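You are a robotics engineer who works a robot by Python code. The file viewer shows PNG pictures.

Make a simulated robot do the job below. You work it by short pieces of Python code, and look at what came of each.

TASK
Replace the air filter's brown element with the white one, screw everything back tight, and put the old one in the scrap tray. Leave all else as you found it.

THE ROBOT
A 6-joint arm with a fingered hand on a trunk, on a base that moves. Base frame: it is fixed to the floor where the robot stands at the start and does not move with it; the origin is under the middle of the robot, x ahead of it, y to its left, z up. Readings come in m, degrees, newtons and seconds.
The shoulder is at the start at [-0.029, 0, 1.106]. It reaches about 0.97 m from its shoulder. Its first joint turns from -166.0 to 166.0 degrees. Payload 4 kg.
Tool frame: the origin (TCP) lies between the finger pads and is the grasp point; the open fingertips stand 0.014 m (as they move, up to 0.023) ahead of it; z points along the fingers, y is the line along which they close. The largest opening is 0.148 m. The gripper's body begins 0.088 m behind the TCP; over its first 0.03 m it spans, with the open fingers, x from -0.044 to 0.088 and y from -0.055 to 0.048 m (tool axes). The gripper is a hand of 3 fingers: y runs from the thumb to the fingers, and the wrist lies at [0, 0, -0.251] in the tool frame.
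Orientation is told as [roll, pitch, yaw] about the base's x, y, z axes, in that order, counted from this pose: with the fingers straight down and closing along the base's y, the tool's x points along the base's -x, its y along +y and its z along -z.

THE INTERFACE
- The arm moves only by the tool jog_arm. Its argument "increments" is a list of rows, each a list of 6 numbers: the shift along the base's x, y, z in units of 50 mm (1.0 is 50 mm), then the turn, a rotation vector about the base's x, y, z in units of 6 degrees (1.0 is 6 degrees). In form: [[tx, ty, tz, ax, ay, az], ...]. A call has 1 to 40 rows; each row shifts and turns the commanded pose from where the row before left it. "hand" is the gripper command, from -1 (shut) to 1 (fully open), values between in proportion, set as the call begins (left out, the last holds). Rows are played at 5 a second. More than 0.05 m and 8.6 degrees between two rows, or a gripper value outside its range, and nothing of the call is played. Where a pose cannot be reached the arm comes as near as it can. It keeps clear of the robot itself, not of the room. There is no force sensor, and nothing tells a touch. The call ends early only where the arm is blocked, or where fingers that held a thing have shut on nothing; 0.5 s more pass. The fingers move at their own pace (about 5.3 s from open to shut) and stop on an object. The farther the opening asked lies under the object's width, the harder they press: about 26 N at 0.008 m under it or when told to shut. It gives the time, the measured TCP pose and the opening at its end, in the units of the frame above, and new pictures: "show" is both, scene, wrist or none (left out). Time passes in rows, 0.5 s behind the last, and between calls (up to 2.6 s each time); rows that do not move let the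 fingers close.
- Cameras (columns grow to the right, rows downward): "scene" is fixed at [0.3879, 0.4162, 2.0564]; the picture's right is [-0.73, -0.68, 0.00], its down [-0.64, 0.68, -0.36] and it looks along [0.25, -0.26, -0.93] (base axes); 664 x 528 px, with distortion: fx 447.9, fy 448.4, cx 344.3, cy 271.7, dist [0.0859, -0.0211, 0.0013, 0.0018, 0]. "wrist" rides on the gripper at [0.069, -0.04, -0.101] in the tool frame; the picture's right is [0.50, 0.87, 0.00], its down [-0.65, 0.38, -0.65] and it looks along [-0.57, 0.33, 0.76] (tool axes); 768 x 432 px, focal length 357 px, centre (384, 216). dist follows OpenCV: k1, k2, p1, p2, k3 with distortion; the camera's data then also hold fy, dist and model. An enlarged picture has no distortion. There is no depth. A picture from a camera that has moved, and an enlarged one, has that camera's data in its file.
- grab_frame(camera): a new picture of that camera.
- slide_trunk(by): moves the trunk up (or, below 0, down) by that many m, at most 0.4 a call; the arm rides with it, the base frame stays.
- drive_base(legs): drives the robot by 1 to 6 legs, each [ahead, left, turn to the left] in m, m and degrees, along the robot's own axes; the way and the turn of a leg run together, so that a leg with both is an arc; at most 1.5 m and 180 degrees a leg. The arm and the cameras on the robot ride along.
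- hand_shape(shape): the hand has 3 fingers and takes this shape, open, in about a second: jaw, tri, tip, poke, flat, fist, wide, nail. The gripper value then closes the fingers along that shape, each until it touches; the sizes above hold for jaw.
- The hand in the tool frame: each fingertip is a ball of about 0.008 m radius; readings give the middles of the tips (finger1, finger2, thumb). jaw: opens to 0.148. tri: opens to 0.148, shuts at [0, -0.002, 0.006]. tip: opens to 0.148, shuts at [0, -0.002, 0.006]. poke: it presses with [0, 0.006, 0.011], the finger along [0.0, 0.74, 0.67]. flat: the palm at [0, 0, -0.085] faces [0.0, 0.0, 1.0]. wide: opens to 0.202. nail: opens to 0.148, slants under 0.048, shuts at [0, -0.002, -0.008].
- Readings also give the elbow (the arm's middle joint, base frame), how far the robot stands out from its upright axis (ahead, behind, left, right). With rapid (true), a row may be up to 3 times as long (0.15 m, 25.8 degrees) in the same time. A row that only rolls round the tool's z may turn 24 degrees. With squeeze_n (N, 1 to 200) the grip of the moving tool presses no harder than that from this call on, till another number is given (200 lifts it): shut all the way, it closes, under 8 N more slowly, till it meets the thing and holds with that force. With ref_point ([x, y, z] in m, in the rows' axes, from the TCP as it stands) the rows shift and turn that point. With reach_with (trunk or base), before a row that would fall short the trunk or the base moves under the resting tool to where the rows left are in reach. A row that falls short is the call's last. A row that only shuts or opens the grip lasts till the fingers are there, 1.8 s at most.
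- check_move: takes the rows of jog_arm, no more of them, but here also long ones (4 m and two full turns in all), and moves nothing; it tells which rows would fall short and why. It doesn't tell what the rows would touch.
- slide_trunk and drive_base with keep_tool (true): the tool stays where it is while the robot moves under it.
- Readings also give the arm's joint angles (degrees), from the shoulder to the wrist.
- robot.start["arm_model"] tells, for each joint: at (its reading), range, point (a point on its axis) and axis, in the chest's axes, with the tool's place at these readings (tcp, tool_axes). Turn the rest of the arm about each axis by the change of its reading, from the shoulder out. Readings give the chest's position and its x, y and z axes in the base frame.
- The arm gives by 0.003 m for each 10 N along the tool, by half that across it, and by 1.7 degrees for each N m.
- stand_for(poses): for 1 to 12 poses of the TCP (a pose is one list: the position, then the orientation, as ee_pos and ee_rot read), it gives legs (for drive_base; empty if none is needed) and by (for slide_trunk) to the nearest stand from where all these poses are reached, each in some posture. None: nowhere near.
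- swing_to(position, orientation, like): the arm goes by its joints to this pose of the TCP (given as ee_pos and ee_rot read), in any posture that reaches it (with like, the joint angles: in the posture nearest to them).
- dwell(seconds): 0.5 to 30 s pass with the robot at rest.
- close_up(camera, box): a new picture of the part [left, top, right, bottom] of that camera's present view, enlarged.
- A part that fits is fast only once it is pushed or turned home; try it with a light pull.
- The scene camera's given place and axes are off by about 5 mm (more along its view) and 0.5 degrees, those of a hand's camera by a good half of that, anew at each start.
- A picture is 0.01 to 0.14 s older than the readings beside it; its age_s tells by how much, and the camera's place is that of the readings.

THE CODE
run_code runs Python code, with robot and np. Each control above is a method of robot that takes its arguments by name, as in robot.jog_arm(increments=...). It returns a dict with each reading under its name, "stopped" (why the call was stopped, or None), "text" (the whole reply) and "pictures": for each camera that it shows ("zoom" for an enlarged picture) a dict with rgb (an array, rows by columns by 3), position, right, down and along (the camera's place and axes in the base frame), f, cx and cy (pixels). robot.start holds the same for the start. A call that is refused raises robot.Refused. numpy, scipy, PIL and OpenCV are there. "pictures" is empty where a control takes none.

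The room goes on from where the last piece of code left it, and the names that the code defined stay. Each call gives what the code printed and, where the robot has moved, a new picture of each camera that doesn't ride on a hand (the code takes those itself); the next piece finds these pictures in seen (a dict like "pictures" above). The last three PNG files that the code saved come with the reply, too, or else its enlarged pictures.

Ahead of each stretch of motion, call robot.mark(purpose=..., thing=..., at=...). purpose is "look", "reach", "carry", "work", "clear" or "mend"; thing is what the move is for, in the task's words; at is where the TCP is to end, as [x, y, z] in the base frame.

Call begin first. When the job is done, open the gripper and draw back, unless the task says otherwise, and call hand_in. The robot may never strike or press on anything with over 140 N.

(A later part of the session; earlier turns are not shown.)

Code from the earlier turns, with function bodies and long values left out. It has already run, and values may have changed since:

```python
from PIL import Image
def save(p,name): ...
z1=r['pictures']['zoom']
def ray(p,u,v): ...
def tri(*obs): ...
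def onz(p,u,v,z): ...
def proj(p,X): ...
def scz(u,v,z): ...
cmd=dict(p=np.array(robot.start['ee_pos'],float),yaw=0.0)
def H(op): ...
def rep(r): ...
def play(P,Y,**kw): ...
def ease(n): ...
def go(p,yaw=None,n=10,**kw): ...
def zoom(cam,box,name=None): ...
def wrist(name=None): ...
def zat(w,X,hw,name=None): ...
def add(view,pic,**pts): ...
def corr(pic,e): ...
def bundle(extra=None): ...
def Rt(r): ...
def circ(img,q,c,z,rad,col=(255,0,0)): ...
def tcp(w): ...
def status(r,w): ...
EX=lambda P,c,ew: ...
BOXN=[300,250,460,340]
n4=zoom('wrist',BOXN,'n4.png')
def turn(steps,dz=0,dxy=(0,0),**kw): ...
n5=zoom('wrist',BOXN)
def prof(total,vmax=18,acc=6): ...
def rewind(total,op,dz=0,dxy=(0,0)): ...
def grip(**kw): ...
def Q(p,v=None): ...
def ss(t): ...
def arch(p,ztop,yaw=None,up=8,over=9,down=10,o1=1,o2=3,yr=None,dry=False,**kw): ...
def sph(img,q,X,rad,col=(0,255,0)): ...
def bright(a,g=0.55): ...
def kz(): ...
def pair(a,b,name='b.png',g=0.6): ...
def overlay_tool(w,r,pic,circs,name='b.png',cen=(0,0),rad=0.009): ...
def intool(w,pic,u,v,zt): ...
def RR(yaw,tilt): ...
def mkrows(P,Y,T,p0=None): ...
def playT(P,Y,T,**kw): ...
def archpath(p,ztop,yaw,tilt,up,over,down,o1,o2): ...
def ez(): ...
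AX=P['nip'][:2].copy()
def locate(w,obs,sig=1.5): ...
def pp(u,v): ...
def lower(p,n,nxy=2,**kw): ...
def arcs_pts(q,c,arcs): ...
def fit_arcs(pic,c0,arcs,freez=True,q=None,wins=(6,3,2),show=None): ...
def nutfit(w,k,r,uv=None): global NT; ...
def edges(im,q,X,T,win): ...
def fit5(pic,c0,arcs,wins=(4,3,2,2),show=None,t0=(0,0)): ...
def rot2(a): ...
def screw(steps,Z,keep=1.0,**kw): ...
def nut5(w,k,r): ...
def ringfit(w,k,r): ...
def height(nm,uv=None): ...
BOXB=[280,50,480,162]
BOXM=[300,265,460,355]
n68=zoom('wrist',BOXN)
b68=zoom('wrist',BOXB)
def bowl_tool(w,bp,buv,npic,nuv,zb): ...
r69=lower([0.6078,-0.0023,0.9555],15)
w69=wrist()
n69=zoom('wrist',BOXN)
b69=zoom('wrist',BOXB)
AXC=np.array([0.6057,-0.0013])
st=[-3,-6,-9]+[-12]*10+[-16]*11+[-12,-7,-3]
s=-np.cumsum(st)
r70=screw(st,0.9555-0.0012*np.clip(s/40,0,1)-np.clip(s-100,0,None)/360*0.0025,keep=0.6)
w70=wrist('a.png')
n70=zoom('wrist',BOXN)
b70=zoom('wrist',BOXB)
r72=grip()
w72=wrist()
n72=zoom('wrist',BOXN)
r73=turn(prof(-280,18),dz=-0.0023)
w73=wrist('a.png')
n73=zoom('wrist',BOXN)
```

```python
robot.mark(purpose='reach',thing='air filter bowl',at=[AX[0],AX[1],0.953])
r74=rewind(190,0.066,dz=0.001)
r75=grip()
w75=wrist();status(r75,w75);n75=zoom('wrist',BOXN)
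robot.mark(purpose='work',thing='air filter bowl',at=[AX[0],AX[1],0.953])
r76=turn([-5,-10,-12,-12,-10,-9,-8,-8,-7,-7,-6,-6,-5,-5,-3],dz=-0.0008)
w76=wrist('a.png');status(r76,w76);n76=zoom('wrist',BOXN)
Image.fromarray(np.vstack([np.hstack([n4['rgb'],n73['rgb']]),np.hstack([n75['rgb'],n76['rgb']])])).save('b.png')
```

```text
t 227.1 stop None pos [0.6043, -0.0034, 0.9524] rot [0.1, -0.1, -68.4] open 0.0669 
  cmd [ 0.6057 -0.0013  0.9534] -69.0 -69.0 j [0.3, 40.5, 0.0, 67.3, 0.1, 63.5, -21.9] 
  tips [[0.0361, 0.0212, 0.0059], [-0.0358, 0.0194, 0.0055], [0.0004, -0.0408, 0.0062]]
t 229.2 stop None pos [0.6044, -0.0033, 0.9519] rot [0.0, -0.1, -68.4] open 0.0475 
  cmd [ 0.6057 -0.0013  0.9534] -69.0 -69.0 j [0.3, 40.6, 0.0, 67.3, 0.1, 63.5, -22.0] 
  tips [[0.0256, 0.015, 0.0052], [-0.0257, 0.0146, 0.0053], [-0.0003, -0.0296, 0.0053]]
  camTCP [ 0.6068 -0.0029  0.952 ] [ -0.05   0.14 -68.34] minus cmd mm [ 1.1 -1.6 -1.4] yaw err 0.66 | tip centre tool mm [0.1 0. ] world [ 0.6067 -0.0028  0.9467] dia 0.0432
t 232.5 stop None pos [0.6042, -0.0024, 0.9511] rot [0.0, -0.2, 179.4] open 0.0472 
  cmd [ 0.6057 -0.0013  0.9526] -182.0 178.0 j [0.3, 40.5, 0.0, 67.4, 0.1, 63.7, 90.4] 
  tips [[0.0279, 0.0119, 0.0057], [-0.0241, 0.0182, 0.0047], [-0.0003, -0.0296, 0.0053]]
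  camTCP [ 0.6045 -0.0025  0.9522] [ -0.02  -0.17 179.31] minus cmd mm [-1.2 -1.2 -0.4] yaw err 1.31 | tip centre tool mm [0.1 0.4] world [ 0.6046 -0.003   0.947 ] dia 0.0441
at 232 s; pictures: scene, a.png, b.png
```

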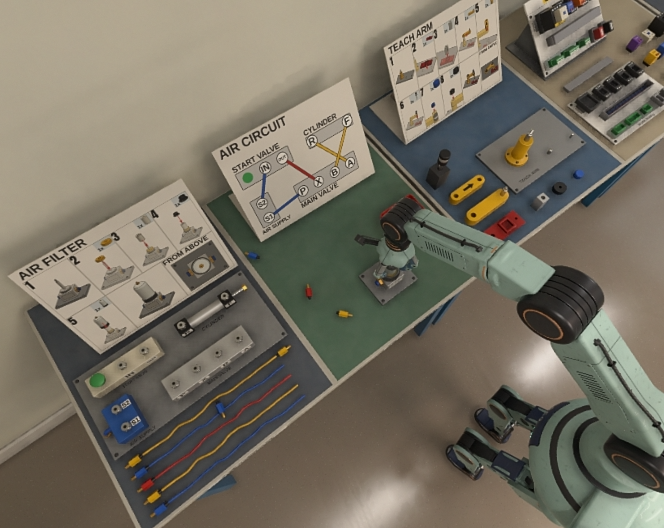

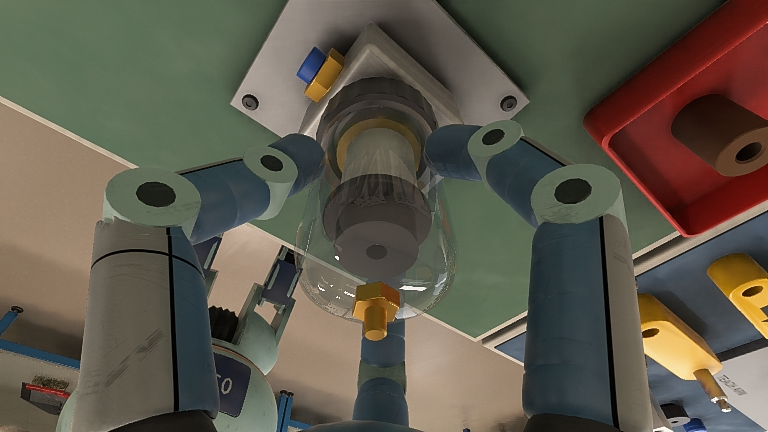

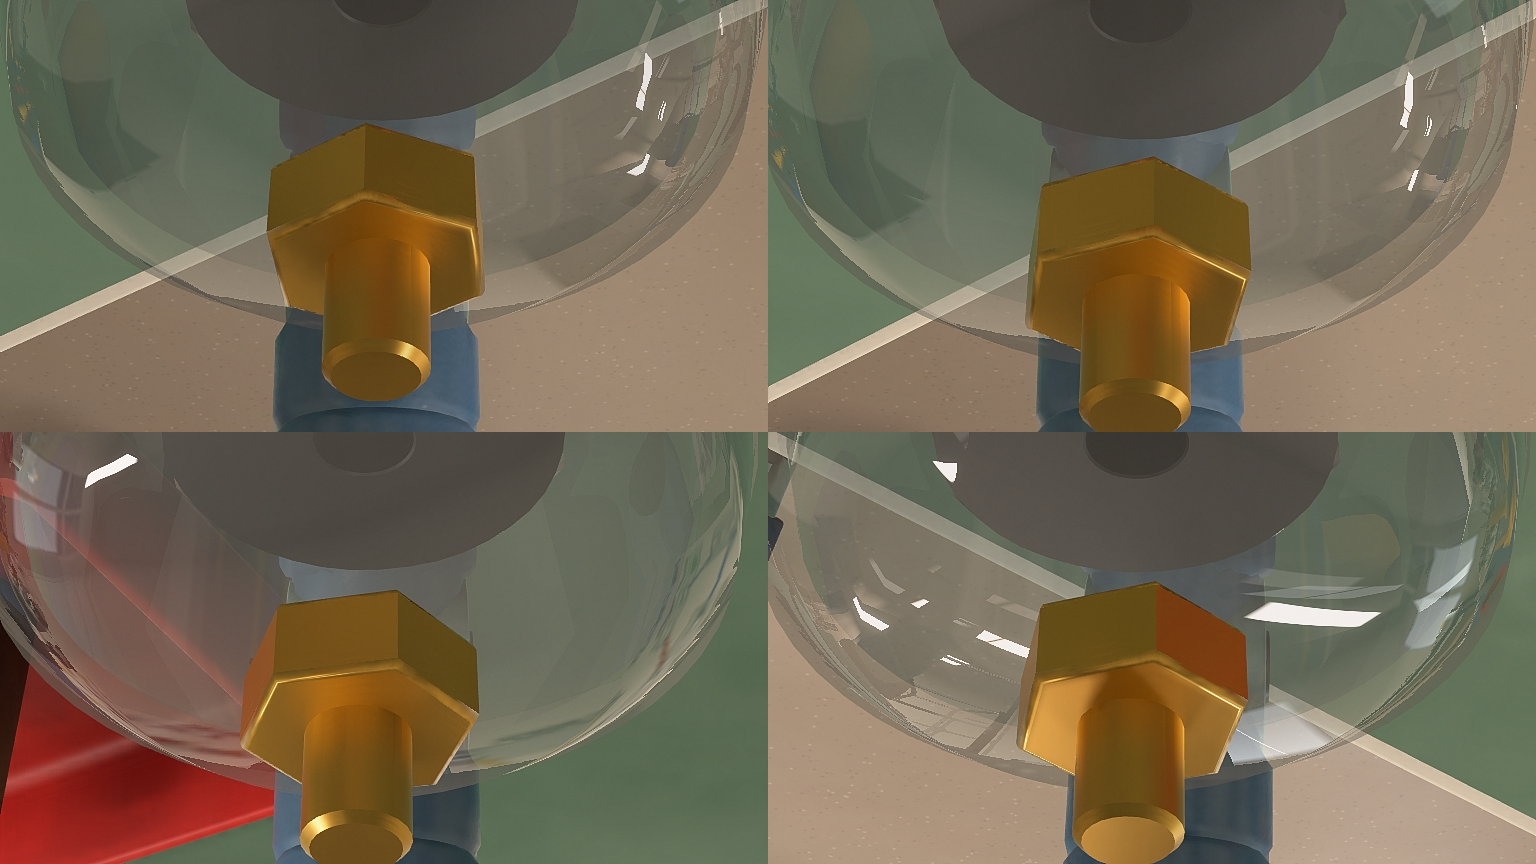

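```python
r77=turn([-3,-3,-2])
w77=wrist('a.png');status(r77,w77);n77=zoom('wrist',BOXN)
Image.fromarray(np.vstack([n76['rgb'],n77['rgb']])).save('b.png')
```

```text
t 233.5 stop None pos [0.6048, -0.0027, 0.9522] rot [-0.1, -0.2, 172.1] open 0.0468 
  cmd [ 0.6057 -0.0013  0.9526] -190.0 170.0 j [0.3, 40.6, 0.0, 67.3, 0.2, 63.8, 97.6] 
  tips [[0.0279, 0.0105, 0.0061], [-0.0234, 0.0203, 0.0049], [-0.0003, -0.0296, 0.0053]]
  camTCP [ 0.6052 -0.0023  0.9523] [ -0.23  -0.17 172.05] minus cmd mm [-0.5 -1.  -0.3] yaw err 2.05 | tip centre tool mm [-0.6  0.6] world [ 0.6045 -0.0028  0.9468] dia 0.0443
at 233 s; pictures: scene, a.png, b.png
```

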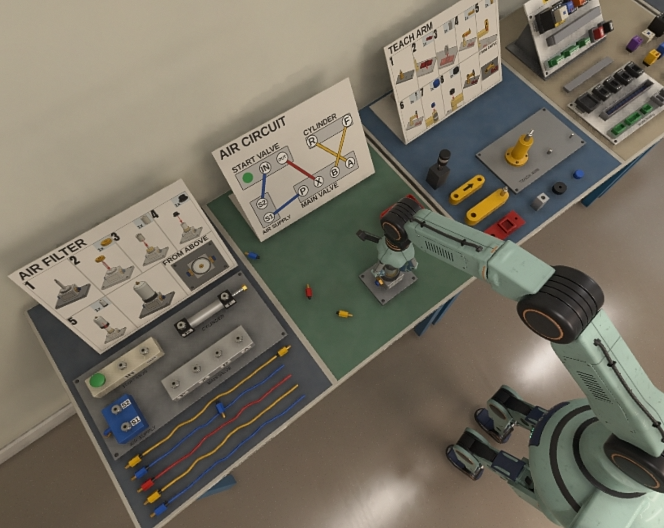

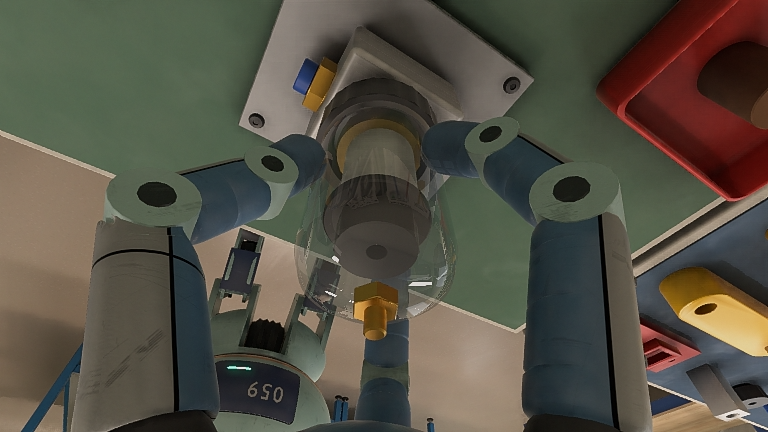

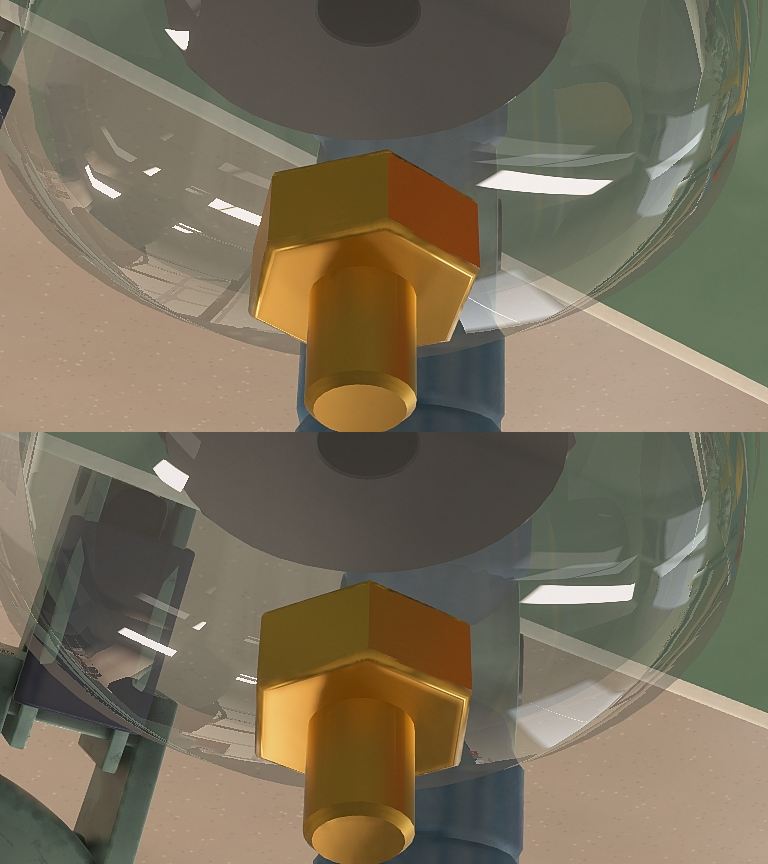

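```python
robot.mark(purpose='clear',thing='air filter bowl',at=[0.46,-0.08,1.10])
k=np.arange(0,16);p0=cmd['p'].copy();pe=np.array([0.46,-0.08,1.10])
PP=np.c_[p0[:2]+np.outer(ss((k-6)/9),pe[:2]-p0[:2]),p0[2]+(pe[2]-p0[2])*ss(k/10)]
r78=play(np.vstack([p0,PP]),[cmd['yaw']]*17,hand=1)
w78=wrist('a.png')
f1=zoom('scene',[365,245,420,295]);Image.fromarray(np.hstack([z1['rgb'],f1['rgb']])).save('b.png')
zoom('scene',[235,170,495,385],'c.png');
```

```text
t 239.2 stop None pos [0.4589, -0.08, 1.098] rot [-0.1, -0.1, 170.6] open 0.148 
  cmd [ 0.46 -0.08  1.1 ] -190.0 170.0 j [10.2, 11.0, 0.0, 93.1, 1.8, 67.6, 88.7] 
  tips [[0.0711, 0.0405, 0.0057], [-0.0712, 0.041, 0.0057], [0.0002, -0.082, 0.0062]]
at 239 s; pictures: scene, a.png, b.png, c.png
```

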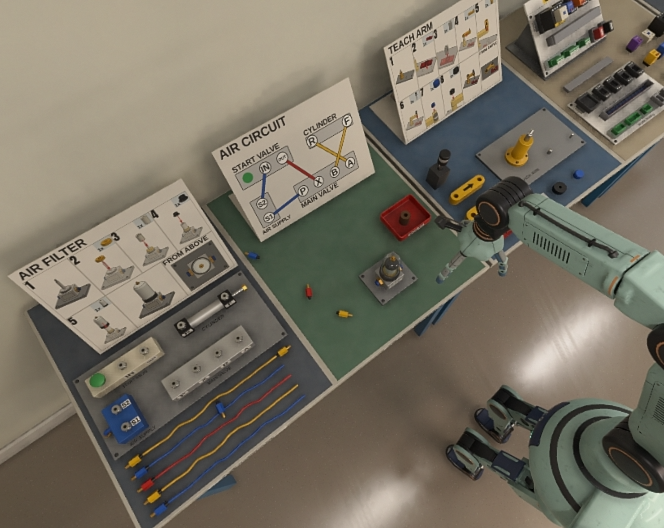

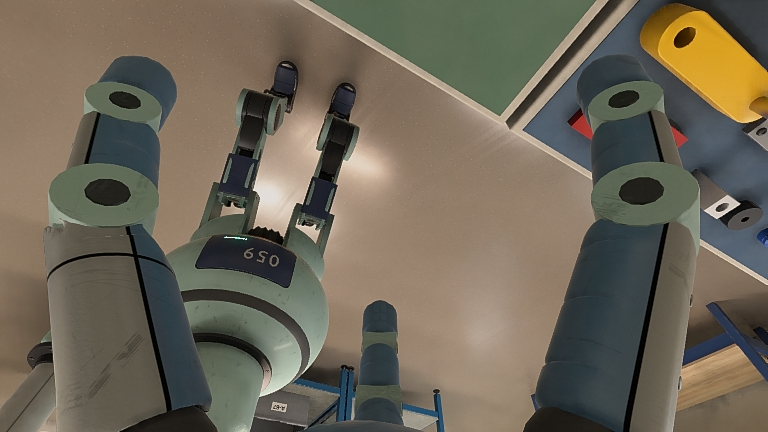

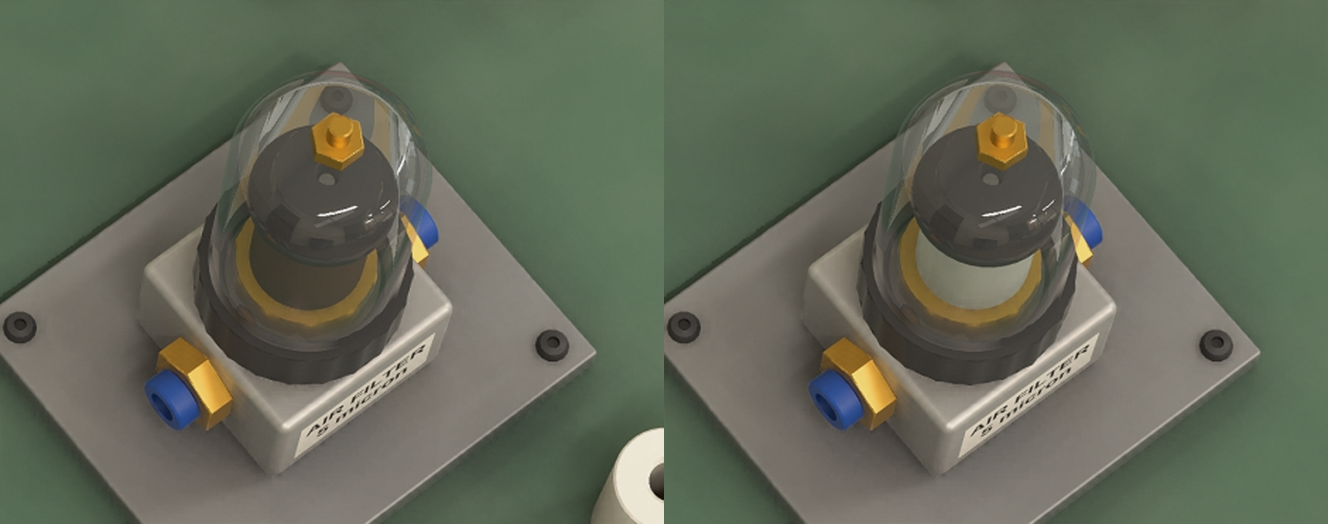

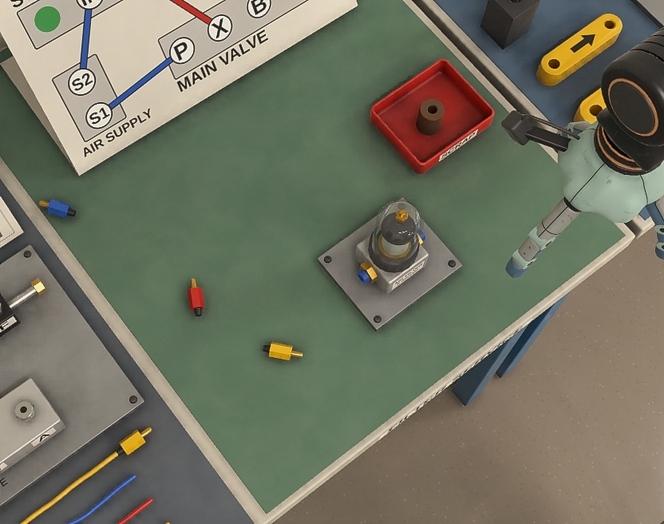

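Request:
hand_in()

```text
Handed in.
```

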